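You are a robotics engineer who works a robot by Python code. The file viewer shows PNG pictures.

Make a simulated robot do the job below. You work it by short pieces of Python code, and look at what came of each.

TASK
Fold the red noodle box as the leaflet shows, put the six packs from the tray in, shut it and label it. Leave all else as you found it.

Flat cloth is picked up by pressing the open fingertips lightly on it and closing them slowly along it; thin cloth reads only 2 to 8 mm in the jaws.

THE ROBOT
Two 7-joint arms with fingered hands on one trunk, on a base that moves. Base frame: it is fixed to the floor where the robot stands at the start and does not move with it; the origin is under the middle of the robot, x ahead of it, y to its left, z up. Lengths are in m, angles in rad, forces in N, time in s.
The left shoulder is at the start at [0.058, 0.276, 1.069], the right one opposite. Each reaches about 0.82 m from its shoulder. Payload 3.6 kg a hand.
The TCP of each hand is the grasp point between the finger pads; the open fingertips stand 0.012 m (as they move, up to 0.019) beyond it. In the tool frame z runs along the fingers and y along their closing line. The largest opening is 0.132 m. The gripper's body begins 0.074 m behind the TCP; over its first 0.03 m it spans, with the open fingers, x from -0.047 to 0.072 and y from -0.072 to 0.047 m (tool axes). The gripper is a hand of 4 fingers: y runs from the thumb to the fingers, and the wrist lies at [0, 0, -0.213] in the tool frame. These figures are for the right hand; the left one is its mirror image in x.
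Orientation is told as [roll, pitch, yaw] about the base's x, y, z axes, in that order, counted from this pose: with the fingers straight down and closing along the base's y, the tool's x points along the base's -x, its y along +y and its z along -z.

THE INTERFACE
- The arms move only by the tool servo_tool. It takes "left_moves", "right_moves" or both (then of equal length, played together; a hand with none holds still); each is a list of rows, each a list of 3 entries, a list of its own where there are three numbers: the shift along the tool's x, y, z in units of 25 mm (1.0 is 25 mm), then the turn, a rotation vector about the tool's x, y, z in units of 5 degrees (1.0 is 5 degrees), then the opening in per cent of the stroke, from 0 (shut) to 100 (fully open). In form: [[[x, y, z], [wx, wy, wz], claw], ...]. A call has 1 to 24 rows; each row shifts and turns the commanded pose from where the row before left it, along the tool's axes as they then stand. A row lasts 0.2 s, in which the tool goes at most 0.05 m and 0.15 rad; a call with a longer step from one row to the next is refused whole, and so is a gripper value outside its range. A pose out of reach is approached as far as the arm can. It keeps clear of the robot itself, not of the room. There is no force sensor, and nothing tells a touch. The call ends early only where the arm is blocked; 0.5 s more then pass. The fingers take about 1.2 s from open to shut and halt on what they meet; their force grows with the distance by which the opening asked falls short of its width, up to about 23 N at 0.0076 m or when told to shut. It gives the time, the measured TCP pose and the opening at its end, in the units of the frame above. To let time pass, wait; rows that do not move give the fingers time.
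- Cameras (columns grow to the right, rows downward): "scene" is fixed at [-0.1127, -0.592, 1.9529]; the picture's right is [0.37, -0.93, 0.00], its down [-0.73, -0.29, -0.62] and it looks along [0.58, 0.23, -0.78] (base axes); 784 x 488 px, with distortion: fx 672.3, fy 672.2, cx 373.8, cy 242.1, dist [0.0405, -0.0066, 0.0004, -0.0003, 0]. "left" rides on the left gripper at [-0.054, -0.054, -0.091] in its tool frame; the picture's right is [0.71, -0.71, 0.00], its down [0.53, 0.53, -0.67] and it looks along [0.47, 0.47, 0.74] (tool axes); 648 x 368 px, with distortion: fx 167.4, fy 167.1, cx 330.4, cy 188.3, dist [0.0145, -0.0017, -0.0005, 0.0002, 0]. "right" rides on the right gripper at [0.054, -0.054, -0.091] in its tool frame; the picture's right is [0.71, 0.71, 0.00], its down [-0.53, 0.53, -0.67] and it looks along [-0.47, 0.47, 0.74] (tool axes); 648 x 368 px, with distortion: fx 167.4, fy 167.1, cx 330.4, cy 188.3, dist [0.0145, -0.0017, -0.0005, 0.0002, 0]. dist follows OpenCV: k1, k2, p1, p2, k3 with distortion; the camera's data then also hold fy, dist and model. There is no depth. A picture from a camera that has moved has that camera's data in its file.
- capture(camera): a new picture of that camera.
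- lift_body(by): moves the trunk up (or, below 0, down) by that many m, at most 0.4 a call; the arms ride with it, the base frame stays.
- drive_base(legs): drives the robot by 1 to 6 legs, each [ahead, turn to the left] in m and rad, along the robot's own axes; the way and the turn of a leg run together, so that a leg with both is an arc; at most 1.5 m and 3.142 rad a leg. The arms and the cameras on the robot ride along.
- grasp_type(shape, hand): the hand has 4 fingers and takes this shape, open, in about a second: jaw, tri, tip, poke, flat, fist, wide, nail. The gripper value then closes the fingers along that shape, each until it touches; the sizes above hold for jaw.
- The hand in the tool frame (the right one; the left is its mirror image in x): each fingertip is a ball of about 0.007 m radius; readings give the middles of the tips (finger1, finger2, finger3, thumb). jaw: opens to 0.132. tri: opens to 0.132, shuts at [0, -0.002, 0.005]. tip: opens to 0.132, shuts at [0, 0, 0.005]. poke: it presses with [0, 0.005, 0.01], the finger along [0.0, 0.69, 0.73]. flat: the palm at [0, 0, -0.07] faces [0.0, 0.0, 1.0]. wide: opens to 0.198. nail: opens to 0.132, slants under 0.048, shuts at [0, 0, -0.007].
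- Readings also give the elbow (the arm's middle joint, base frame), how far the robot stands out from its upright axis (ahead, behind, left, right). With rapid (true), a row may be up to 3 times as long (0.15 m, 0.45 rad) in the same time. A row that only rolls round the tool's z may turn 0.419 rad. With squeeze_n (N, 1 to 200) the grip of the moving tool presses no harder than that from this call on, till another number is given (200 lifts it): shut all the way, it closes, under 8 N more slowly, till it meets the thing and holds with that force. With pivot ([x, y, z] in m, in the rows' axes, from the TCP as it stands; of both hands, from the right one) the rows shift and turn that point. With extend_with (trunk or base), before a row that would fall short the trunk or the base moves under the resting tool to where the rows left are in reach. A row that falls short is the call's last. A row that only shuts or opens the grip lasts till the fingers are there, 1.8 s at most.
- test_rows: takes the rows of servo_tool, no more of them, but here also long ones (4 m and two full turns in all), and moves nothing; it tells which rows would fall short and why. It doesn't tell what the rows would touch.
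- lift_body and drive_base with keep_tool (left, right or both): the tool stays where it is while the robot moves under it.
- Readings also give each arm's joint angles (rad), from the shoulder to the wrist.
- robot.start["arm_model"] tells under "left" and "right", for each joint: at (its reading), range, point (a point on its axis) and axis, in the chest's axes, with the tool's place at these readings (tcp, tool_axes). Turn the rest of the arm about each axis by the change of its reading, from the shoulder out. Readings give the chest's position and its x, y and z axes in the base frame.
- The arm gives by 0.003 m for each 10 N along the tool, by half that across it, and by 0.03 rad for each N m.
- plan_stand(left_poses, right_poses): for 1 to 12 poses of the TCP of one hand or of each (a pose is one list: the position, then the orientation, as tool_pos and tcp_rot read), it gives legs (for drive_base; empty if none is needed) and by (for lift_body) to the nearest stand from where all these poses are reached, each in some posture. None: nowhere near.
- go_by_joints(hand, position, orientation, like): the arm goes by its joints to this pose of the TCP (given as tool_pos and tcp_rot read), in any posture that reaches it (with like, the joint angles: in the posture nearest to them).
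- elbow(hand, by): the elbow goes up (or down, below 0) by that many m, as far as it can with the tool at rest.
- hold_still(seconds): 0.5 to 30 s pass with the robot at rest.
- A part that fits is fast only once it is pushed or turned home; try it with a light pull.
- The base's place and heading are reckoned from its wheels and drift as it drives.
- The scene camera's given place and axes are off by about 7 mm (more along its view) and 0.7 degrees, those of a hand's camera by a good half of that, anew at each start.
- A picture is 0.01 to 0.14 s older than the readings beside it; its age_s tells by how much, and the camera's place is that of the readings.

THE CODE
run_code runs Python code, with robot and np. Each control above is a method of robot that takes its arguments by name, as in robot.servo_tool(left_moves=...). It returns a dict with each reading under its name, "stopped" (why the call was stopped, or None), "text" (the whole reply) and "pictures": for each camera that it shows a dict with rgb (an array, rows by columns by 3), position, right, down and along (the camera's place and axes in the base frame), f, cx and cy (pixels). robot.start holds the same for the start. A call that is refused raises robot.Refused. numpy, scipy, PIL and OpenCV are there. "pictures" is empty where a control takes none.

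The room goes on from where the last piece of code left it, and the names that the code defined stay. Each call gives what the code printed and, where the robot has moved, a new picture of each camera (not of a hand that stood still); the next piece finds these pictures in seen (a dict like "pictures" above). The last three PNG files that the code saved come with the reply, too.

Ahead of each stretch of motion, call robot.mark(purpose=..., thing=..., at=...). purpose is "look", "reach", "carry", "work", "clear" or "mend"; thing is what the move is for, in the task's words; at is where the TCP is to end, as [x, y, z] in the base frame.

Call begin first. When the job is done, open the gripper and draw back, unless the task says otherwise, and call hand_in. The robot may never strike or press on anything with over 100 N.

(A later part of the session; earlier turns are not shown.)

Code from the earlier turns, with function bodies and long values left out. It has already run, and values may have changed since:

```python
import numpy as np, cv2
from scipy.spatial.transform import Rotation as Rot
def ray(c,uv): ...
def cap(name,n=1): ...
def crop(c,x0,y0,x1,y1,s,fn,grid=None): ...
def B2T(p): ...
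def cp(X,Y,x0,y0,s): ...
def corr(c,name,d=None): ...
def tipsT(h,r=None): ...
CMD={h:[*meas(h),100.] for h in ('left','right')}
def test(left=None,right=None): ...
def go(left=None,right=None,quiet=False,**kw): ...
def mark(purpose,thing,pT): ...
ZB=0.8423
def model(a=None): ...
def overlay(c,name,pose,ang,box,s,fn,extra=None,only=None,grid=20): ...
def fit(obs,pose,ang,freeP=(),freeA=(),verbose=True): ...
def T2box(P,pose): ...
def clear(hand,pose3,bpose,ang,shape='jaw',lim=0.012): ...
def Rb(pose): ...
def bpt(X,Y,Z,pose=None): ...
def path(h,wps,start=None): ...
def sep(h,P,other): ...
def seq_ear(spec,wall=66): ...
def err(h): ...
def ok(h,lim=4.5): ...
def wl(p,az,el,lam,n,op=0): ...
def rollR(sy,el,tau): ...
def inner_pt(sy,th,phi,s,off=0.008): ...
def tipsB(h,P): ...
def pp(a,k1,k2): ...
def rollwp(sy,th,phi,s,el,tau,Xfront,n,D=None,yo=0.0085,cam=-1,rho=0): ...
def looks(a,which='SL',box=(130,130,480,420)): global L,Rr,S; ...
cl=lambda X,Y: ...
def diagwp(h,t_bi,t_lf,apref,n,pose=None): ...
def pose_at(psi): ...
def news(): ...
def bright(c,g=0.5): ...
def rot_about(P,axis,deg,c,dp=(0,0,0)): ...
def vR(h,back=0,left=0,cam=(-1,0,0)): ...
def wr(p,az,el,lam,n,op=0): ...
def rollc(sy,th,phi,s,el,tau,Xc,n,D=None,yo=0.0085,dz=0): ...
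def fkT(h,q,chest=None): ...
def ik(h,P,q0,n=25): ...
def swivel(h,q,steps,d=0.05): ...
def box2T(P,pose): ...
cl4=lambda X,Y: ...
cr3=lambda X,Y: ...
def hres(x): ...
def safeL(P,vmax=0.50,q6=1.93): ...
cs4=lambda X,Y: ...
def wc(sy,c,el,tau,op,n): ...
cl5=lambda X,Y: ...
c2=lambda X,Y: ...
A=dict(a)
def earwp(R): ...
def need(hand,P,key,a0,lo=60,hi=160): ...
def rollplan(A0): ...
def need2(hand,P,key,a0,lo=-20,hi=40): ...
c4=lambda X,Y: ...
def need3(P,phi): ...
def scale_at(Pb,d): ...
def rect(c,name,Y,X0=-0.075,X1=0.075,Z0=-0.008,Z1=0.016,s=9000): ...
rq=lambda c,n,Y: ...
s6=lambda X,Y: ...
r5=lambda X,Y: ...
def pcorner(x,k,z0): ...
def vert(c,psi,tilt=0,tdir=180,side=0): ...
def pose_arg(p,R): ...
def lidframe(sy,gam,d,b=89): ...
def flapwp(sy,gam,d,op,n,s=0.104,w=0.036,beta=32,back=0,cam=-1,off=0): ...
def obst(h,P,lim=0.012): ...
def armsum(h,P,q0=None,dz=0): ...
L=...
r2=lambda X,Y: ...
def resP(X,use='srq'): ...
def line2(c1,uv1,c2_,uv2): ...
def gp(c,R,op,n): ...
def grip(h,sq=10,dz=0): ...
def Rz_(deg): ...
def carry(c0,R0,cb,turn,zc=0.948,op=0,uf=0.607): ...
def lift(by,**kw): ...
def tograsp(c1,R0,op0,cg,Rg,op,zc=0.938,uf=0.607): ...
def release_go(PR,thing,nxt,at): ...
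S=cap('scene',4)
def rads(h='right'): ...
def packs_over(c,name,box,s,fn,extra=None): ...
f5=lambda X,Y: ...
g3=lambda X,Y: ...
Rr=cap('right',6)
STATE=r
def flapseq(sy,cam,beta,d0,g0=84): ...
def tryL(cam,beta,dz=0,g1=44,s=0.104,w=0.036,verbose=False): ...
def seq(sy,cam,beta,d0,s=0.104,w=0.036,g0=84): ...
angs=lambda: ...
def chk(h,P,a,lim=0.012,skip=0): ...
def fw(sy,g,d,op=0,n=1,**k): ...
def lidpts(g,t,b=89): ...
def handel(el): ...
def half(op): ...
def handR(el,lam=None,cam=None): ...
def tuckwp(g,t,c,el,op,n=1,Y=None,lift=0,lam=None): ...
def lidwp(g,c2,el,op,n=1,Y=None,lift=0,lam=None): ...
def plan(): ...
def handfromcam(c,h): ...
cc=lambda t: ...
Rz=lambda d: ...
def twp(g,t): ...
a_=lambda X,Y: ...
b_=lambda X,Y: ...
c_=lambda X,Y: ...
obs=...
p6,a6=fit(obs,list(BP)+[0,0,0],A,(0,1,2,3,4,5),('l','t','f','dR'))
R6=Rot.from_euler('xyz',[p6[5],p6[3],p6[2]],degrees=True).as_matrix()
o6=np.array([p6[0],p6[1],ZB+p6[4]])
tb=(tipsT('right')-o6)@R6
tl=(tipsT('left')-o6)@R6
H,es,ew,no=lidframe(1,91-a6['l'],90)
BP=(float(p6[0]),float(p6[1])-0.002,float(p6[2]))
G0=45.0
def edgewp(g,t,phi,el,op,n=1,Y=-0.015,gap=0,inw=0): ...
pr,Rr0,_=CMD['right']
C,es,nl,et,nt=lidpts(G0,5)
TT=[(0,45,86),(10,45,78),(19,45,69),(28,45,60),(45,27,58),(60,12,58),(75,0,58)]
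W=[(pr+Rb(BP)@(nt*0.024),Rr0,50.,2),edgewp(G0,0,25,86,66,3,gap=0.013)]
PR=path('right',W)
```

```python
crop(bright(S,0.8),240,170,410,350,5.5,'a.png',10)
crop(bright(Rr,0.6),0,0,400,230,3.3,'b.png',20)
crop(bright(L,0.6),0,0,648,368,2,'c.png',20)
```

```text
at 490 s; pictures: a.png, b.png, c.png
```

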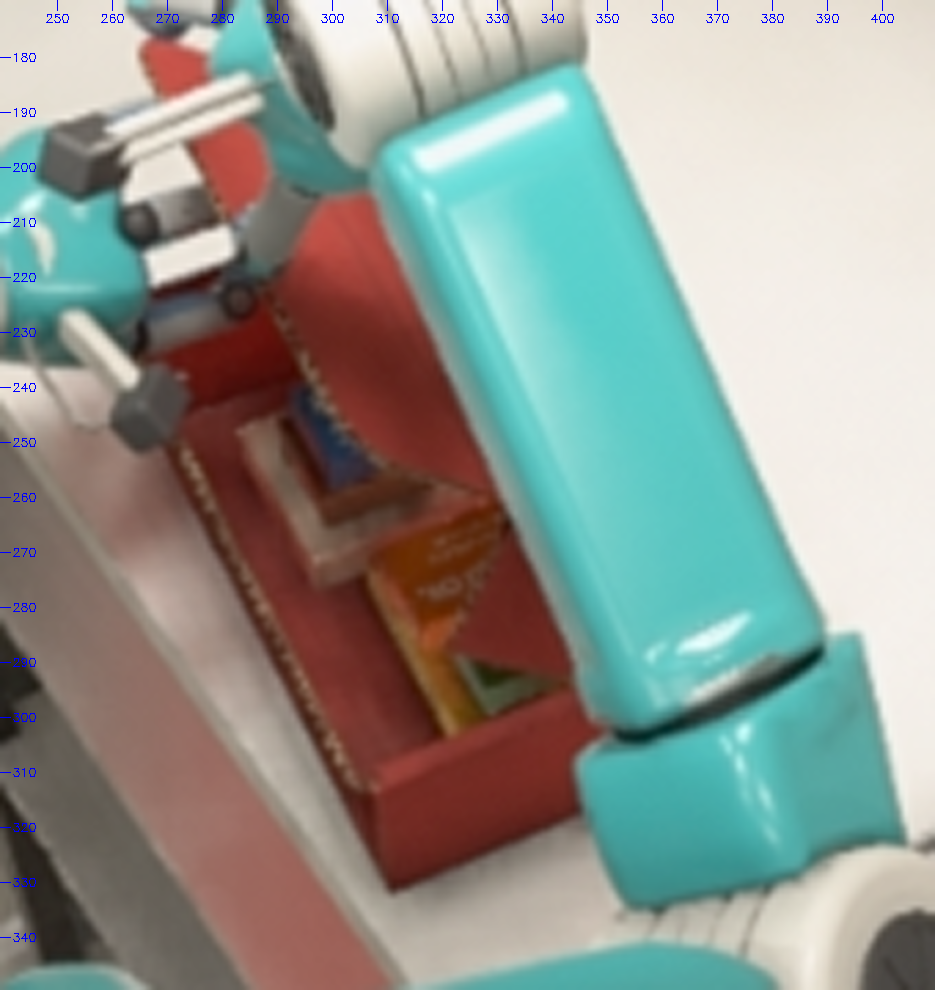

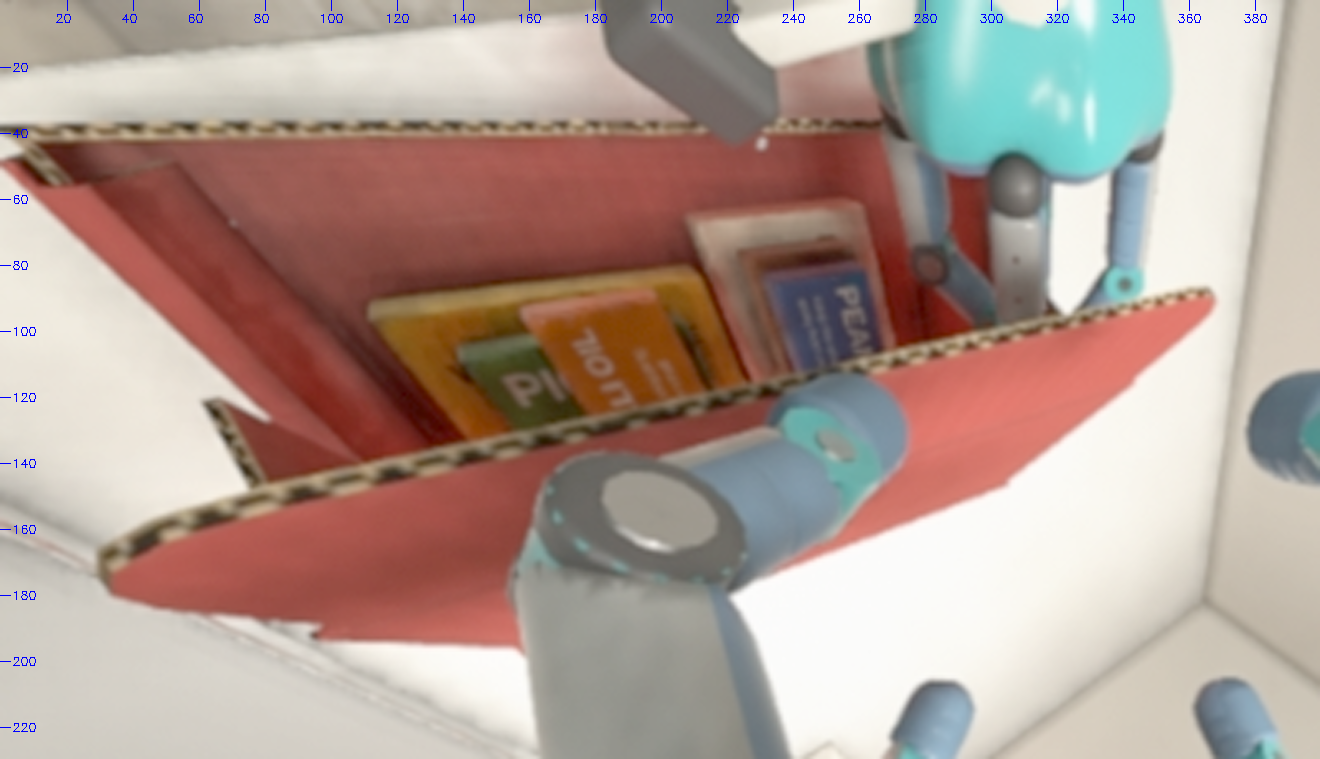

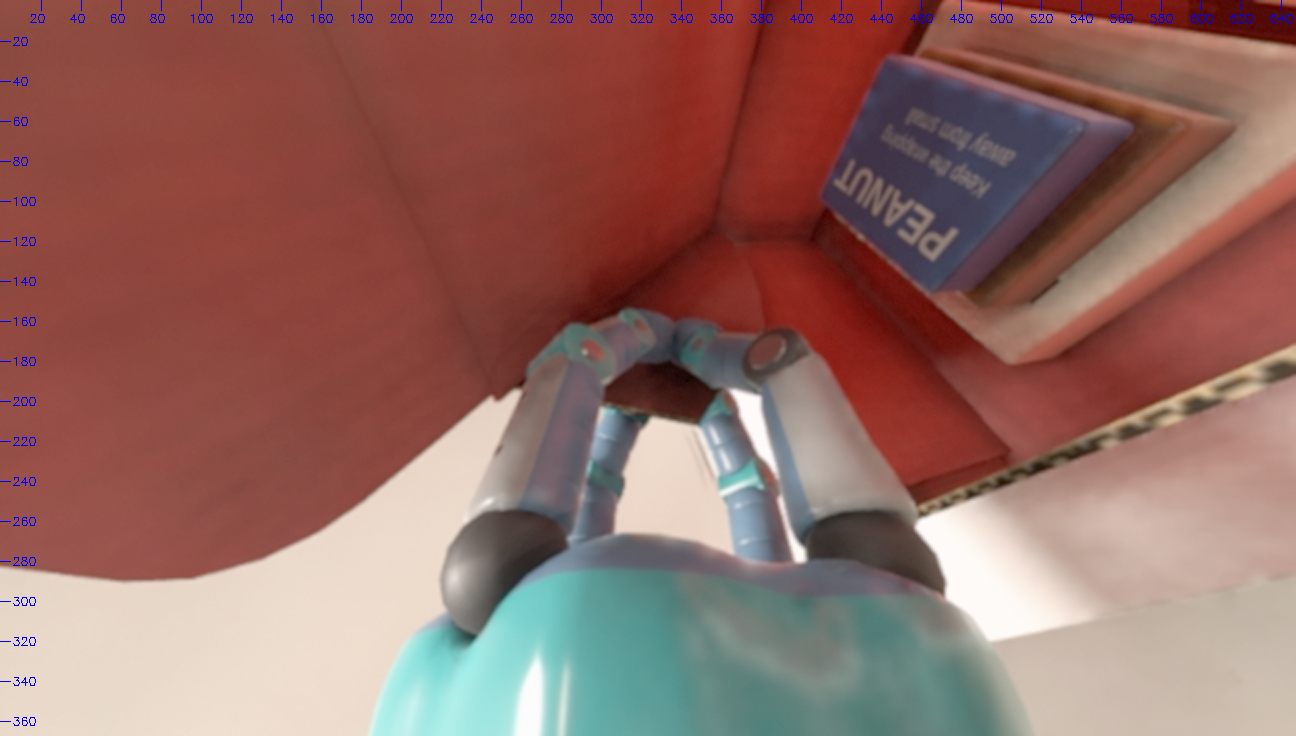

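```python
b_=lambda X,Y: cp(X,Y,0,0,3.3)
obs=[(S,'scene','base',0,a_(395,890)),(S,'scene','dR',4,a_(447,652)),(S,'scene','t',('e',3),a_(275,305)),(S,'scene','t',('e',3),a_(180,125)),
 (Rr,'right','l',1,b_(316,634)),(Rr,'right','l',2,b_(1134,380)),(Rr,'right','f',('e',1),b_(300,132)),(Rr,'right','f',('e',4),b_(830,126)),(Rr,'right','dR',4,b_(213,403)),(Rr,'right','l',3,b_(1006,484)),
 (Rr,'right','t',('e',3),b_(400,473)),(Rr,'right','t',('e',3),b_(1100,311)),(L,'left','l',2,c_(496,400)),(L,'left','t',('e',3),c_(20,569)),(L,'left','b',2,c_(718,232)),(L,'left','base',2,c_(812,240))]
p6,a6=fit(obs,list(BP)+[0,0,0],A,(0,1,2,3,4,5),('l','t','f','dR'))
p5,a5=fit(obs,list(BP)+[0,0],A,(0,1,2),('l','t','f','dR'))
BP=tuple(float(x) for x in p5[:3]); A.update(l=a5['l'],t=a5['t'],f=a5['f']); G0=91-a5['l']
# planes through the tuck's edge
def eplane(c,name,uvs):
    cc_=corr(c,name); O=T2box(B2T(cc_['position']),BP); d=[Rb(BP).T@B2T(ray(cc_,[u])[0]) for u in uvs]
    return O,[x/np.linalg.norm(x[[0,2]]) for x in d]
C,es,nl,et,nt=lidpts(G0,a5['t']); E=C+0.062*et
for nm,(O,ds) in (('R',eplane(Rr,'right',[b_(400,473),b_(1100,311)])),('L',eplane(L,'left',[c_(20,569),c_(100,579)])),('S',eplane(S,'scene',[a_(275,305),a_(180,125)]))):
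    for d in ds:
        nrm=np.array([-d[2],0,d[0]]); print(nm,'miss %.1f mm'%(((O-E)@nrm)*1000),'dir et %.2f nt %.2f'%(nrm@et,nrm@nt))
tb=T2box(tipsT('right'),BP); print('ball c,n',(tb[3]-C)@et,(tb[3]-C)@nt,tb[3],G0)
overlay(Rr,'right',BP,A,(0,0,400,230),3.3,'r.png',extra=tipsT('right')); overlay(L,'left',BP,A,(0,0,648,368),2,'l.png')
```

```text
pose [ 0.6056  0.1644 -7.6161  0.0334 -0.0003 -0.2505] {'l': 42.9, 't': 2.3, 'f': 86.6, 'dR': 88.5} res 2.6
pose [ 0.606   0.1647 -7.5645  0.      0.    ] {'l': 43.2, 't': 1.7, 'f': 86.2, 'dR': 88.7} res 2.4
R miss 0.2 mm dir et -0.38 nt 0.92
R miss -0.4 mm dir et -0.39 nt 0.92
L miss -0.6 mm dir et 0.90 nt -0.43
L miss -0.6 mm dir et 0.90 nt -0.43
S miss -0.1 mm dir et -0.52 nt 0.86
S miss 1.4 mm dir et -0.51 nt 0.86
ball c,n 0.07008077417057171 0.01319345056259367 [-0.05935637 -0.01231545  0.23625477] 47.79194871948463
at 490 s; pictures: r.png, l.png
```

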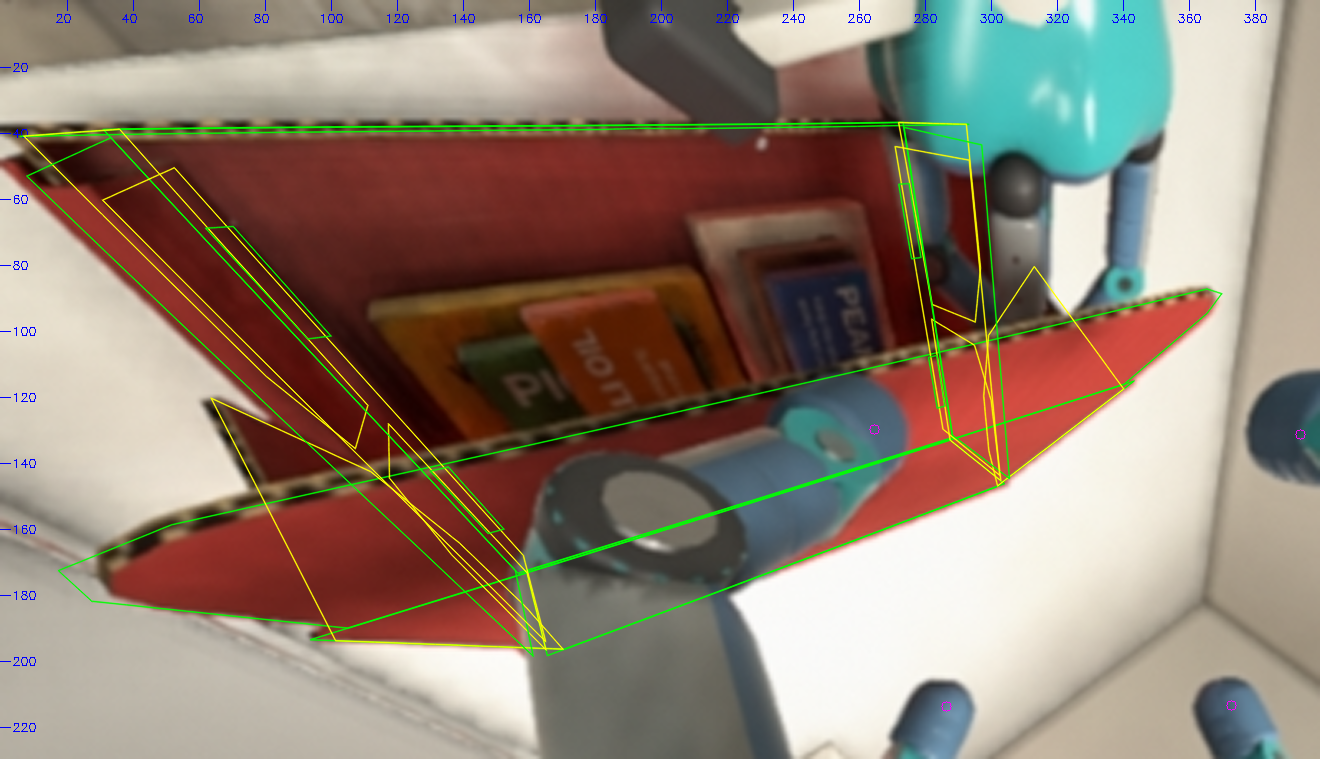

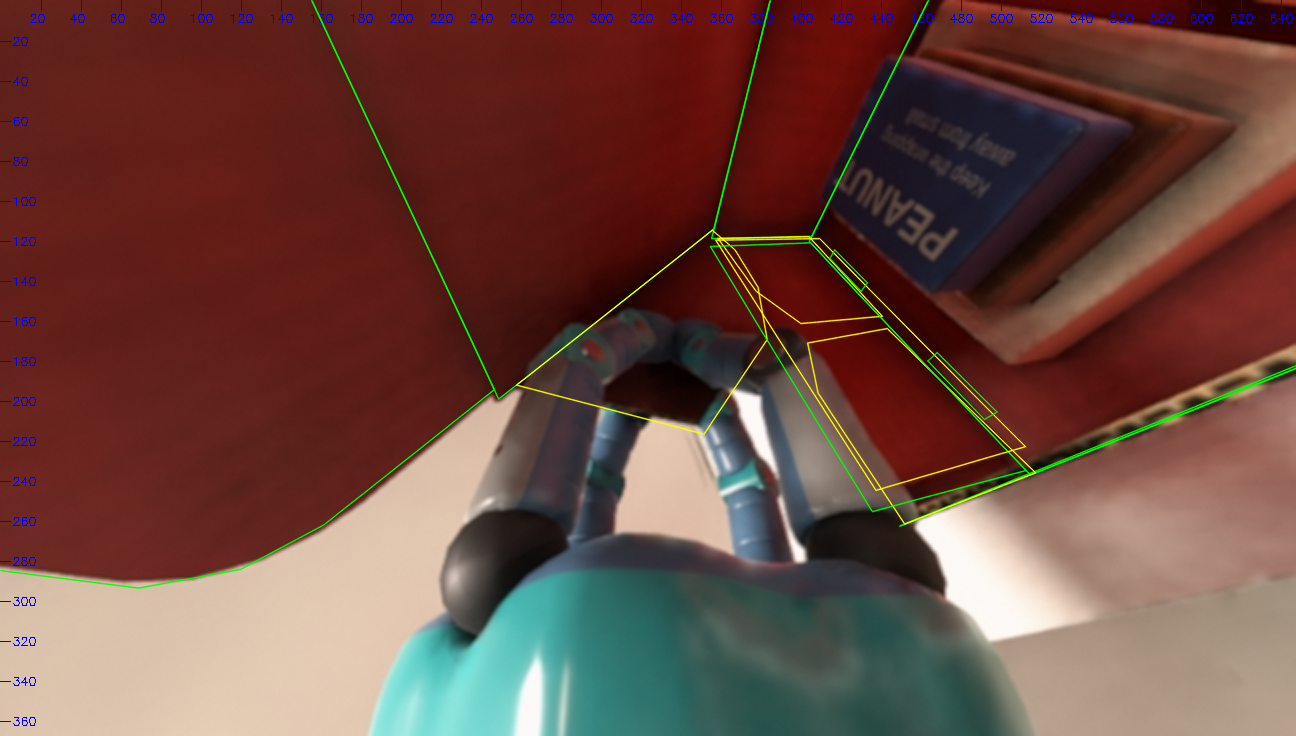

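```python
W=[edgewp(G0,2,40,86,66,2,inw=0.001),edgewp(G0,8,42,80,66,1,inw=0.0012),edgewp(G0,15,44,73,66,1,inw=0.0015)]
PR=path('right',W); mark('work','tuck flap',PR[-1][0]); r=go(None,PR)
def ballrep(g,t):
    C,es,nl,et,nt=lidpts(g,t); tb=T2box(tipsT('right'),BP); print('ball c,n',round((tb[3]-C)@et,4),round((tb[3]-C)@nt,4),tb[3].round(4),'back ball s,n',round((tb[2]-C)@es,4),round((tb[2]-C)@nl,4))
ballrep(G0,15); A['t']=15
looks(A,'SL',box=(200,100,480,360)); Rr=cap('right',3); overlay(Rr,'right',BP,A,(0,0,440,260),3,'r.png',extra=tipsT('right'))
```

```text
left p [0.5988 0.2705 0.9585] z [ 0.96  0.04 -0.28] y [0.15 0.76 0.63] open 0.0033 elb [0.14  0.387 0.967] q [-0.15  0.15 -0.64  2.06 -0.73 -0.75  1.62]
right p [0.5615 0.1801 1.0963] z [ 0.31  0.6  -0.73] y [0.61 0.47 0.64] open 0.086 elb [ 0.511 -0.182  1.081] q [ 0.81  0.26 -0.78  2.17  0.63 -1.61  0.83]
chest [0.196 0.081 1.279] t 491.7
right joints allow a turn about the tool's z of [1.222, -6.283]
 err right [-0.8  0.3  0.2] [-0.3 -0.3  0. ]
ball c,n 0.0656 0.0084 [-0.0709 -0.0147  0.2192] back ball s,n 0.0353 0.0534
at 492 s; pictures: scene, right, s.png, l.png, r.png
```

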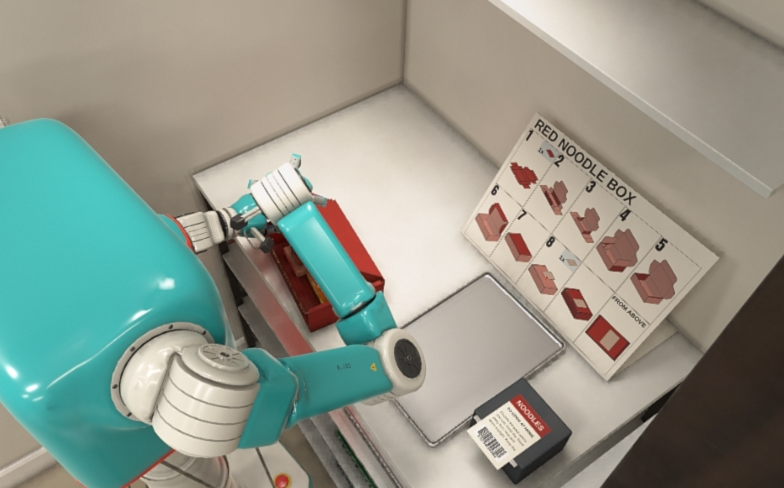

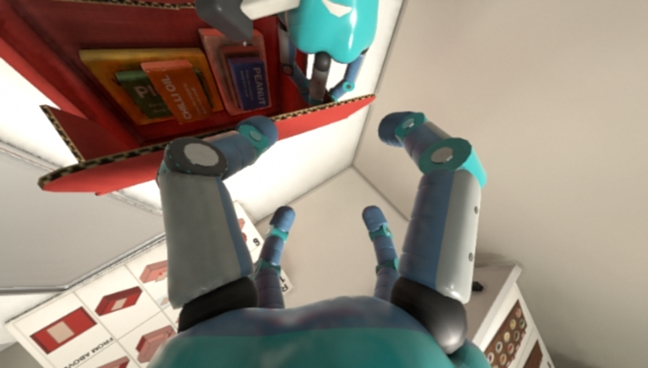

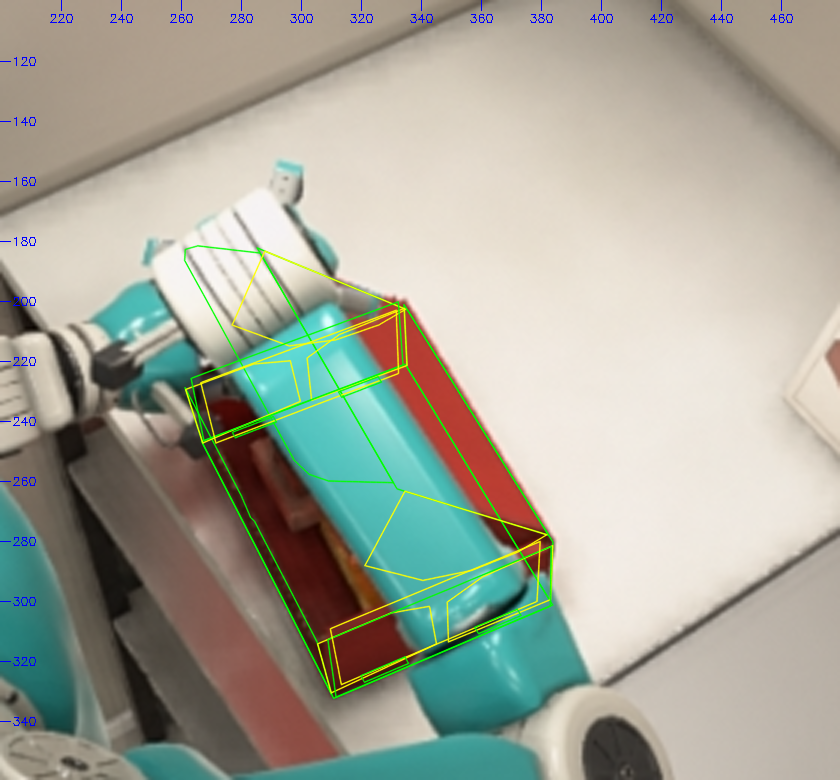

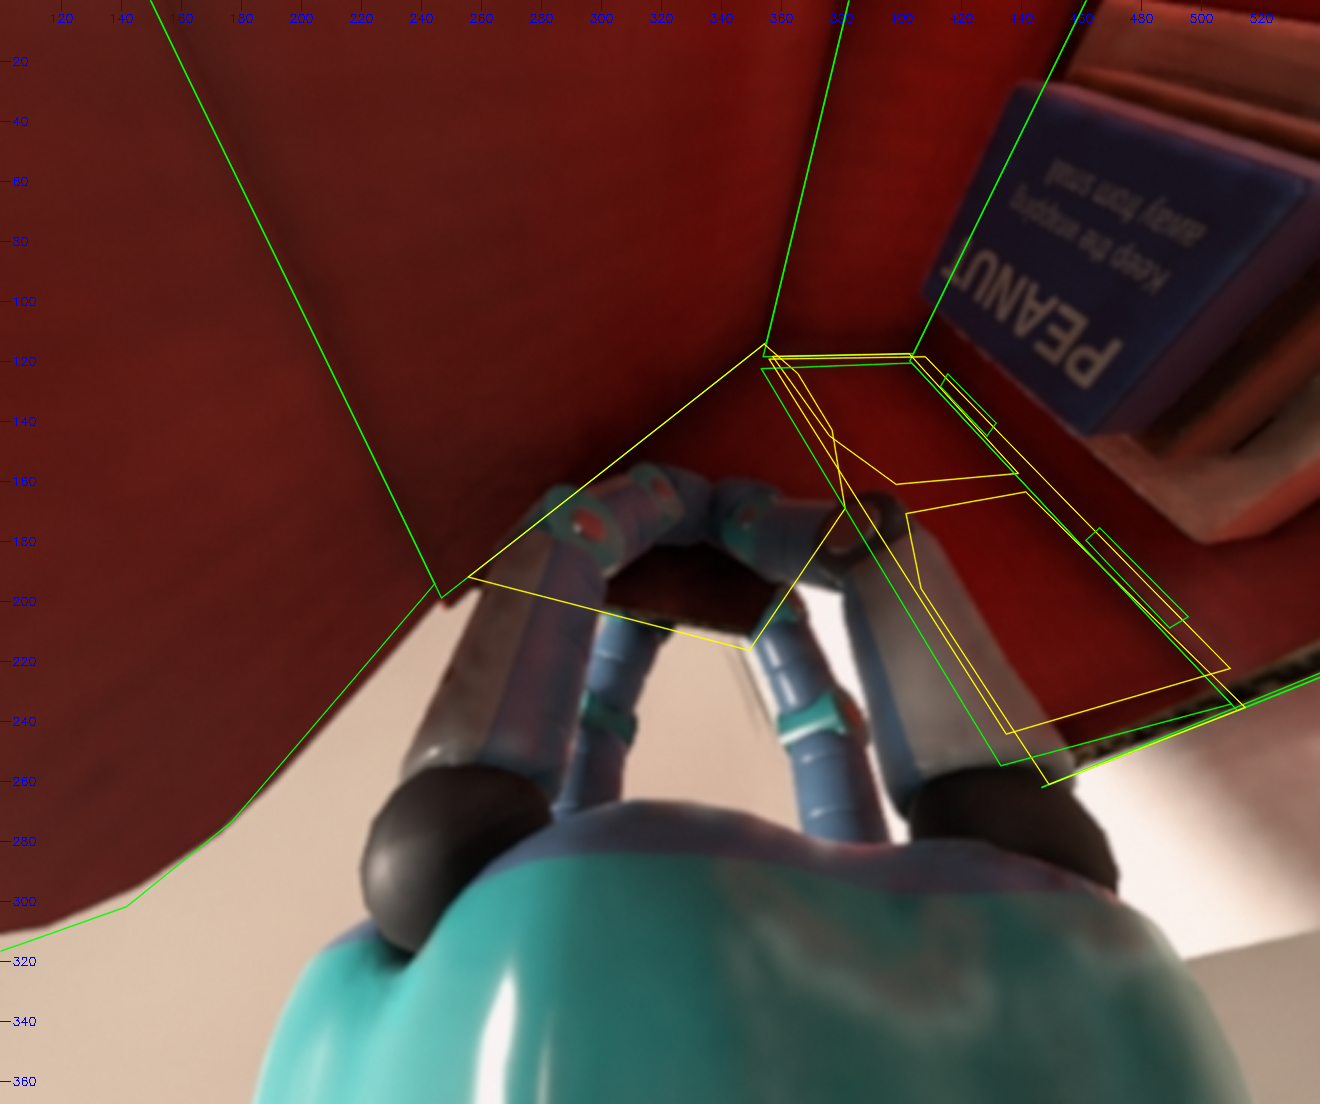

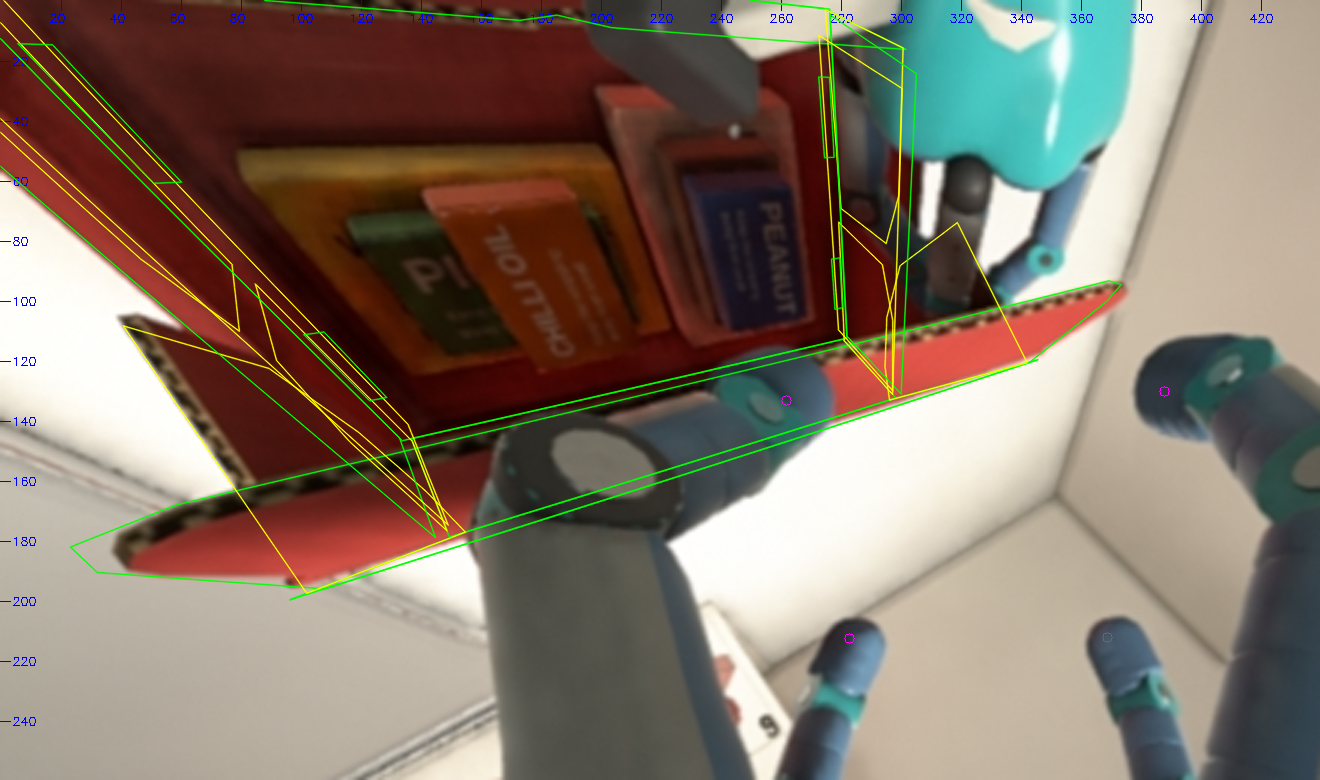

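```python
W=[edgewp(G0,22,45,67,66,1,inw=0.002),edgewp(G0,28,44,62,66,1,inw=0.0025),edgewp(G0,34,40,60,66,1,inw=0.0028)]
PR=path('right',W); print([sep('right',p,CMD['left']) for p in PR]); mark('work','tuck flap',PR[-1][0]); r=go(None,PR)
ballrep(G0,32); A['t']=32
looks(A,'SL',box=(200,100,480,360)); Rr=cap('right',3); overlay(Rr,'right',BP,A,(0,0,440,260),3,'r.png',extra=tipsT('right'))
```

```text
[0.04, 0.034, 0.028]
left p [0.5989 0.2694 0.9598] z [ 0.96  0.04 -0.27] y [0.15 0.76 0.63] open 0.0032 elb [0.14  0.387 0.967] q [-0.15  0.15 -0.64  2.06 -0.73 -0.75  1.62]
right p [0.5415 0.1834 1.0861] z [ 0.46  0.59 -0.66] y [0.45 0.49 0.75] open 0.0873 elb [ 0.505 -0.18   1.079] q [ 0.8   0.26 -0.96  2.26  0.35 -1.62  0.84]
chest [0.196 0.081 1.279] t 492.8
right joints allow a turn about the tool's z of [1.222, -4.712]
 err right [-3.2  1.3  4.1] [ 0.1 -0.1  0.2]
ball c,n 0.067 0.0085 [-0.0824 -0.0129  0.2031] back ball s,n 0.0467 0.0398
at 493 s; pictures: scene, right, s.png, l.png, r.png
```

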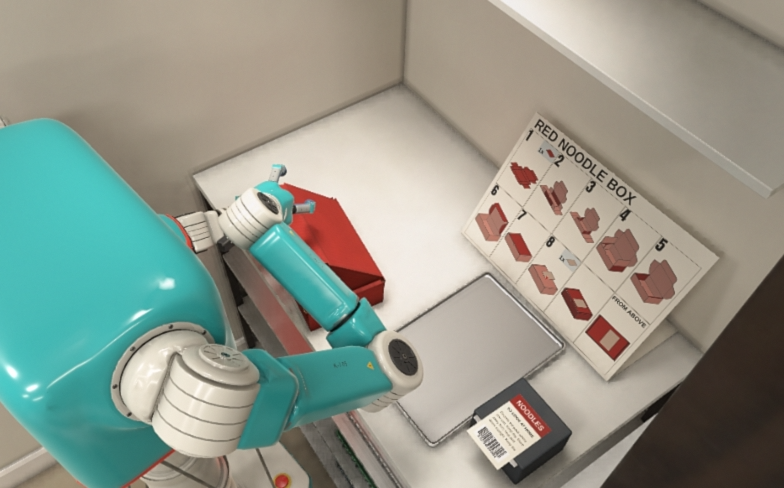

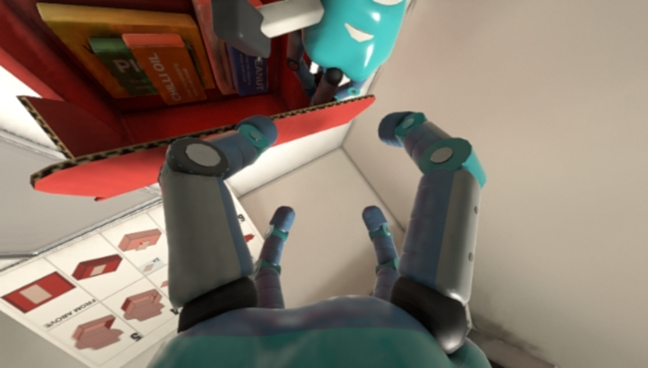

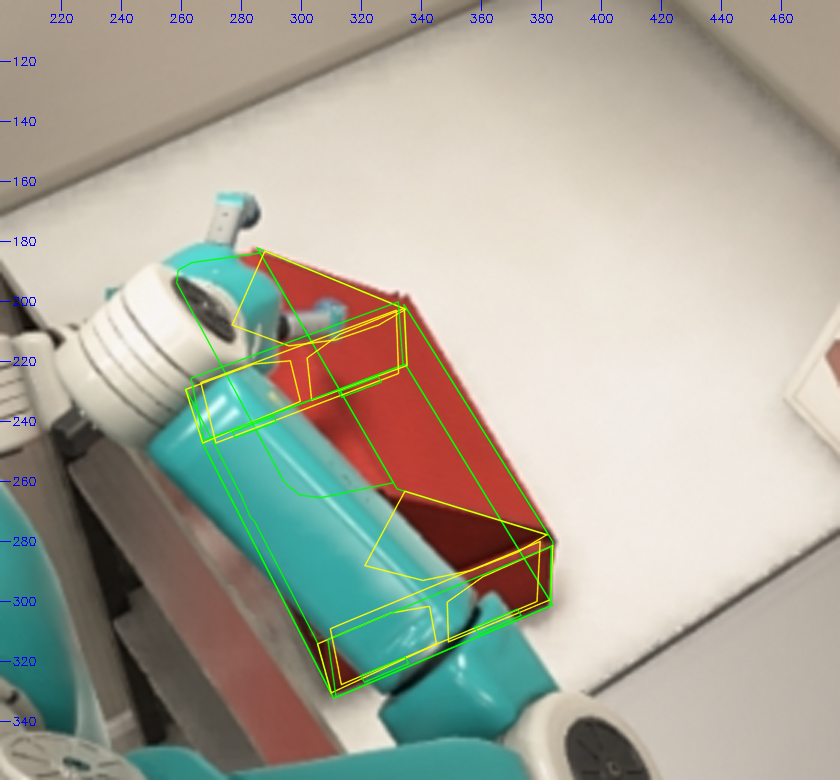

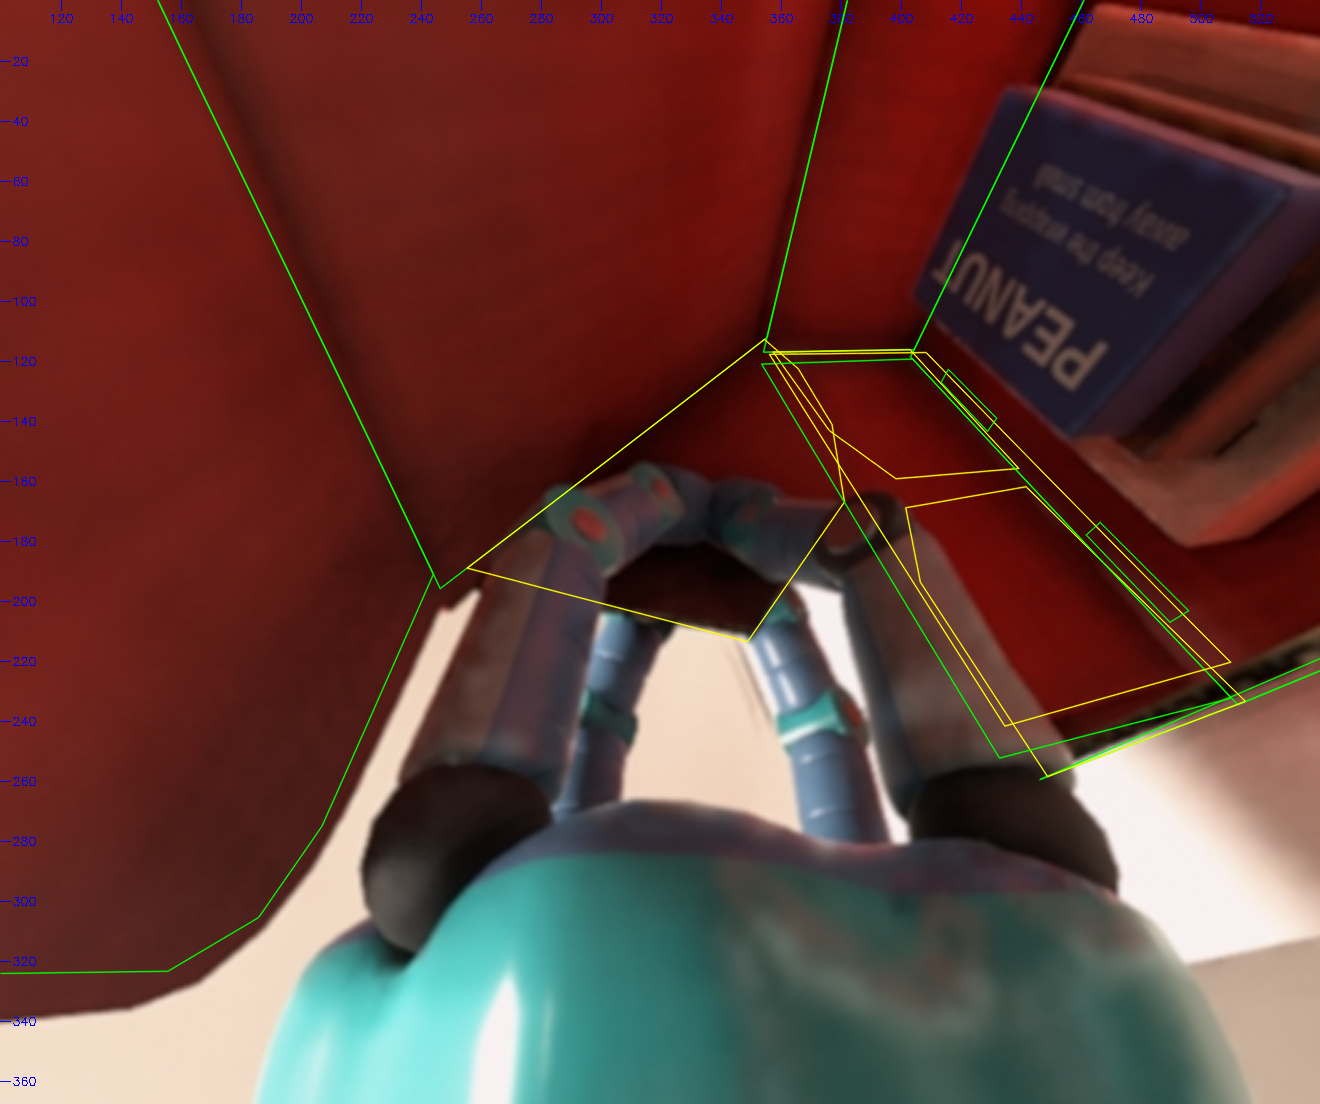

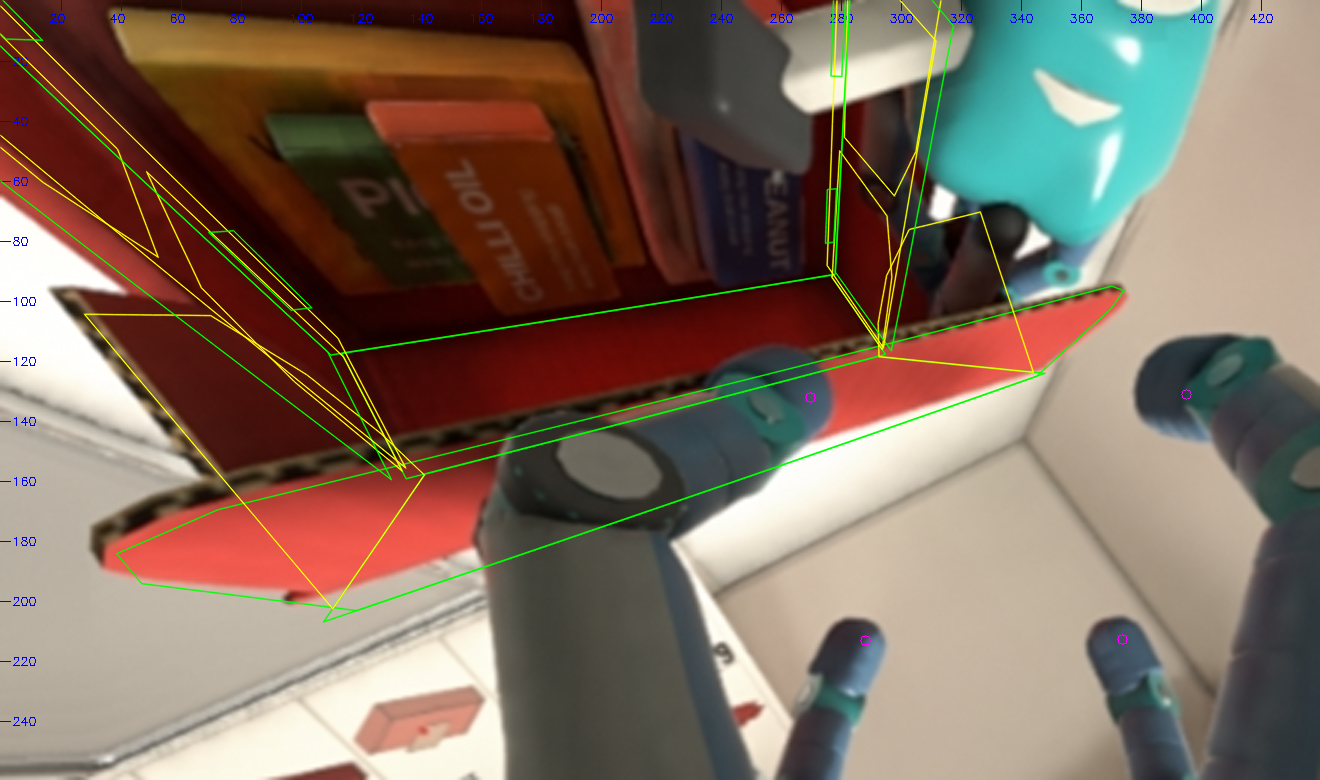

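```python
print(np.array(STATE['right_fingertips']).round(4)); p_,R_=handfromcam(Rr,'right'); print(((p_-CMD['right'][0])*1000).round(1))
pl,Rl,_=CMD['left']; print(T2box(tipsT('left'),BP).round(4))
Ry=lambda d: Rot.from_euler('y',d,degrees=True).as_matrix()
def RP():
    out=[]
    for g,t,ph,el,op,c in [(47,45,28,58,66,0),(47,60,13,58,66,0),(47,75,0,58,66,0),(46,90,0,57,66,0.059),(44,104,0,60,66,0.057),(34,105,0,52,60,0.05),(24,105,0,45,55,0.045),(20,104,0,42,55,0.044)]:
        out.append(edgewp(g,t,ph,el,op,inw=0.0025) if c==0 else tuckwp(g,t,c,el,op,Y=-0.015))
    return out
for yaw,pit,end in ((14,10,(-0.07,0.175,0.13)),(10,25,(-0.06,0.18,0.14)),(15,30,(-0.05,0.19,0.15)),(20,20,(-0.06,0.195,0.14))):
    WLx=[(pl,Rl,24.,1),(bpt(-0.045,0.1075,0.120),Rl,24.,1),(bpt(-0.072,0.108,0.121),Rl,24.,1),(bpt(-0.076,0.15,0.123),Rz(yaw*0.6)@Ry(pit*0.3)@Rl,20.,2),(bpt(*end),Rz(yaw)@Ry(pit)@Rl,10.,2)]
    PLx=path('left',WLx); print(yaw,pit,end,len(PLx)); safeL(PLx); print('  sep now',[sep('left',p,CMD['right']) for p in PLx],'later',[sep('left',PLx[-1],w[:3]) for w in RP()])
chk('left',PLx,A,0.018)
```

```text
[[ 0.0499  0.0004  0.0049]
 [ 0.0002  0.05    0.0044]
 [-0.0509 -0.001   0.0047]
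 [-0.0005 -0.049   0.0061]]
[-2.4 -0.3  3. ]
[[-0.0133  0.0977  0.1221]
 [-0.0163  0.11    0.1213]
 [-0.0185  0.1092  0.1103]
 [-0.0165  0.0987  0.1127]]
14 10 (-0.07, 0.175, 0.13) 7
left elbow v max 0.398 end 0.384 |q6| max 1.08 q end [-0.22  0.14 -0.54  2.26 -0.64 -1.08  1.5 ] OK
  sep now [0.028, 0.04, 0.059, 0.059, 0.058, 0.048, 0.04] later [0.027, 0.014, 0.006, 0.004, 0.012, 0.02, 0.037, 0.033]
10 25 (-0.06, 0.18, 0.14) 8
left elbow v max 0.412 end 0.407 |q6| max 1.49 q end [-0.01  0.17 -0.45  2.32 -0.28 -1.49  1.32] OK
  sep now [0.028, 0.04, 0.059, 0.059, 0.053, 0.037, 0.026, 0.023] later [0.017, 0.013, 0.014, 0.022, 0.028, 0.044, 0.044, 0.046]
15 30 (-0.05, 0.19, 0.15) 8
left elbow v max 0.398 end 0.377 |q6| max 1.65 q end [ 0.08  0.06 -0.36  2.28 -0.31 -1.65  1.26] OK
  sep now [0.028, 0.04, 0.059, 0.055, 0.048, 0.028, 0.02, 0.032] later [0.032, 0.033, 0.031, 0.034, 0.044, 0.043, 0.054, 0.06]
20 20 (-0.06, 0.195, 0.14) 7
left elbow v max 0.398 end 0.358 |q6| max 1.38 q end [-0.09  0.02 -0.43  2.27 -0.53 -1.38  1.35] OK
  sep now [0.028, 0.04, 0.059, 0.054, 0.051, 0.033, 0.035] later [0.03, 0.025, 0.023, 0.026, 0.031, 0.041, 0.044, 0.047]
   left 0 {'l': 'f1 11', 't': 'body 8', 'dL': 'f3 3', 'oL': 'f3 18'}
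   left 1 {'t': 'f1 15', 'dL': 'f1 4'}
   left 2 {'dL': 'f1 17'}
   left 3 {'dL': 'f1 17'}
   left 5 {'t': 'cam 8'}
   left 6 {'t': 'cam -12'}
at 493 s; pictures: none, as the robot has not moved
```

```python
for yaw,pit,end in ((12,10,(-0.06,0.215,0.12)),(15,15,(-0.05,0.22,0.12)),(15,25,(-0.04,0.225,0.12)),(10,25,(-0.04,0.215,0.115))):
    WLx=[(pl,Rl,24.,1),(bpt(-0.045,0.1075,0.120),Rl,24.,1),(bpt(-0.072,0.108,0.120),Rl,24.,1),(bpt(-0.076,0.155,0.118),Rz(yaw*0.5)@Ry(pit*0.15)@Rl,20.,2),(bpt(*end),Rz(yaw)@Ry(pit)@Rl,10.,2)]
    PLx=path('left',WLx); print(yaw,pit,end,len(PLx)); safeL(PLx); print('  sep now',[sep('left',p,CMD['right']) for p in PLx],'later',[sep('left',PLx[-1],w[:3]) for w in RP()])
    print('  ',[clear('left',PLx[-1],BP,dict(A,l=91-g,t=t),lim=0.02) for g,t in ((47,30),(47,50),(47,75),(44,104),(20,104))])
```

```text
12 10 (-0.06, 0.215, 0.12) 7
left elbow v max 0.433 end 0.433 |q6| max 1.03 q end [-0.17  0.29 -0.46  2.23 -0.47 -1.03  1.54] OK
  sep now [0.028, 0.04, 0.06, 0.065, 0.067, 0.063, 0.071] later [0.061, 0.052, 0.046, 0.042, 0.044, 0.052, 0.066, 0.064]
   [{}, {'t': 'cam 12'}, {}, {}, {}]
15 15 (-0.05, 0.22, 0.12) 7
left elbow v max 0.419 end 0.419 |q6| max 1.17 q end [-0.1   0.22 -0.42  2.21 -0.42 -1.17  1.47] OK
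  sep now [0.028, 0.04, 0.06, 0.063, 0.065, 0.058, 0.07] later [0.063, 0.055, 0.049, 0.045, 0.045, 0.057, 0.061, 0.062]
   [{'t': 'cam 6'}, {'t': 'cam -3'}, {'t': 'cam 13'}, {}, {}]
15 25 (-0.04, 0.225, 0.12) 8
left elbow v max 0.421 end 0.421 |q6| max 1.41 q end [ 0.02  0.2  -0.35  2.2  -0.25 -1.41  1.37] OK
  sep now [0.028, 0.04, 0.06, 0.062, 0.063, 0.052, 0.056, 0.075] later [0.07, 0.065, 0.061, 0.059, 0.058, 0.063, 0.068, 0.071]
   [{'t': 'cam -1'}, {'t': 'cam 3'}, {'t': 'cam 17'}, {}, {}]
10 25 (-0.04, 0.215, 0.115) 8
left elbow v max 0.445 end 0.445 |q6| max 1.38 q end [ 0.03  0.29 -0.4   2.2  -0.17 -1.38  1.39] OK
  sep now [0.028, 0.04, 0.06, 0.065, 0.065, 0.055, 0.056, 0.069] later [0.063, 0.057, 0.052, 0.049, 0.049, 0.059, 0.062, 0.063]
   [{'t': 'cam -3'}, {'t': 'cam -3'}, {'t': 'cam 13'}, {}, {}]
at 493 s; pictures: none, as the robot has not moved
```

```python
yaw,pit,end=9,8,(-0.068,0.215,0.118)
WLx=[(pl,Rl,24.,1),(bpt(-0.045,0.1075,0.120),Rl,24.,1),(bpt(-0.072,0.108,0.120),Rl,24.,1),(bpt(-0.078,0.155,0.118),Rz(yaw*0.5)@Ry(pit*0.15)@Rl,20.,2),(bpt(*end),Rz(yaw)@Ry(pit)@Rl,10.,2)]
PLx=path('left',WLx); print([clear('left',PLx[-1],BP,dict(A,l=91-g,t=t),lim=0.03) for g,t in ((47,30),(47,50),(47,75))],[sep('left',PLx[-1],w[:3]) for w in RP()]); test(PLx,None)
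if safeL(PLx,0.47):
    mark('clear','left dust flap',PLx[-1][0]); r=go(PLx[:1],None,quiet=True); print(rads('left'),STATE['left_opening'])
    if rads('left').min()>0.018:
        r=go(PLx[1:3],None,quiet=True); news(); ok('left')
ballrep(G0,30)
looks(A,'SL',box=(200,100,480,360)); Rr=cap('right',3); overlay(Rr,'right',BP,A,(0,0,440,260),3,'r.png',extra=tipsT('right'))
```

```text
[{}, {'t': 'cam 27'}, {}] [0.068, 0.058, 0.052, 0.049, 0.052, 0.056, 0.067, 0.072]
left 7 every row is in reach
left 
left elbow v max 0.451 end 0.451 |q6| max 0.94 q end [-0.2   0.35 -0.47  2.24 -0.46 -0.94  1.57] OK
[0.02170023 0.0235034  0.02360085 0.02300087] 0.0312
left err [-0.1  1.5 -1.9] [-0.1 -0.1  0.1]
ball c,n 0.0659 0.0021 [-0.0824 -0.015   0.1988] back ball s,n 0.0425 0.0382
at 496 s; pictures: scene, left, s.png, l.png, r.png
```

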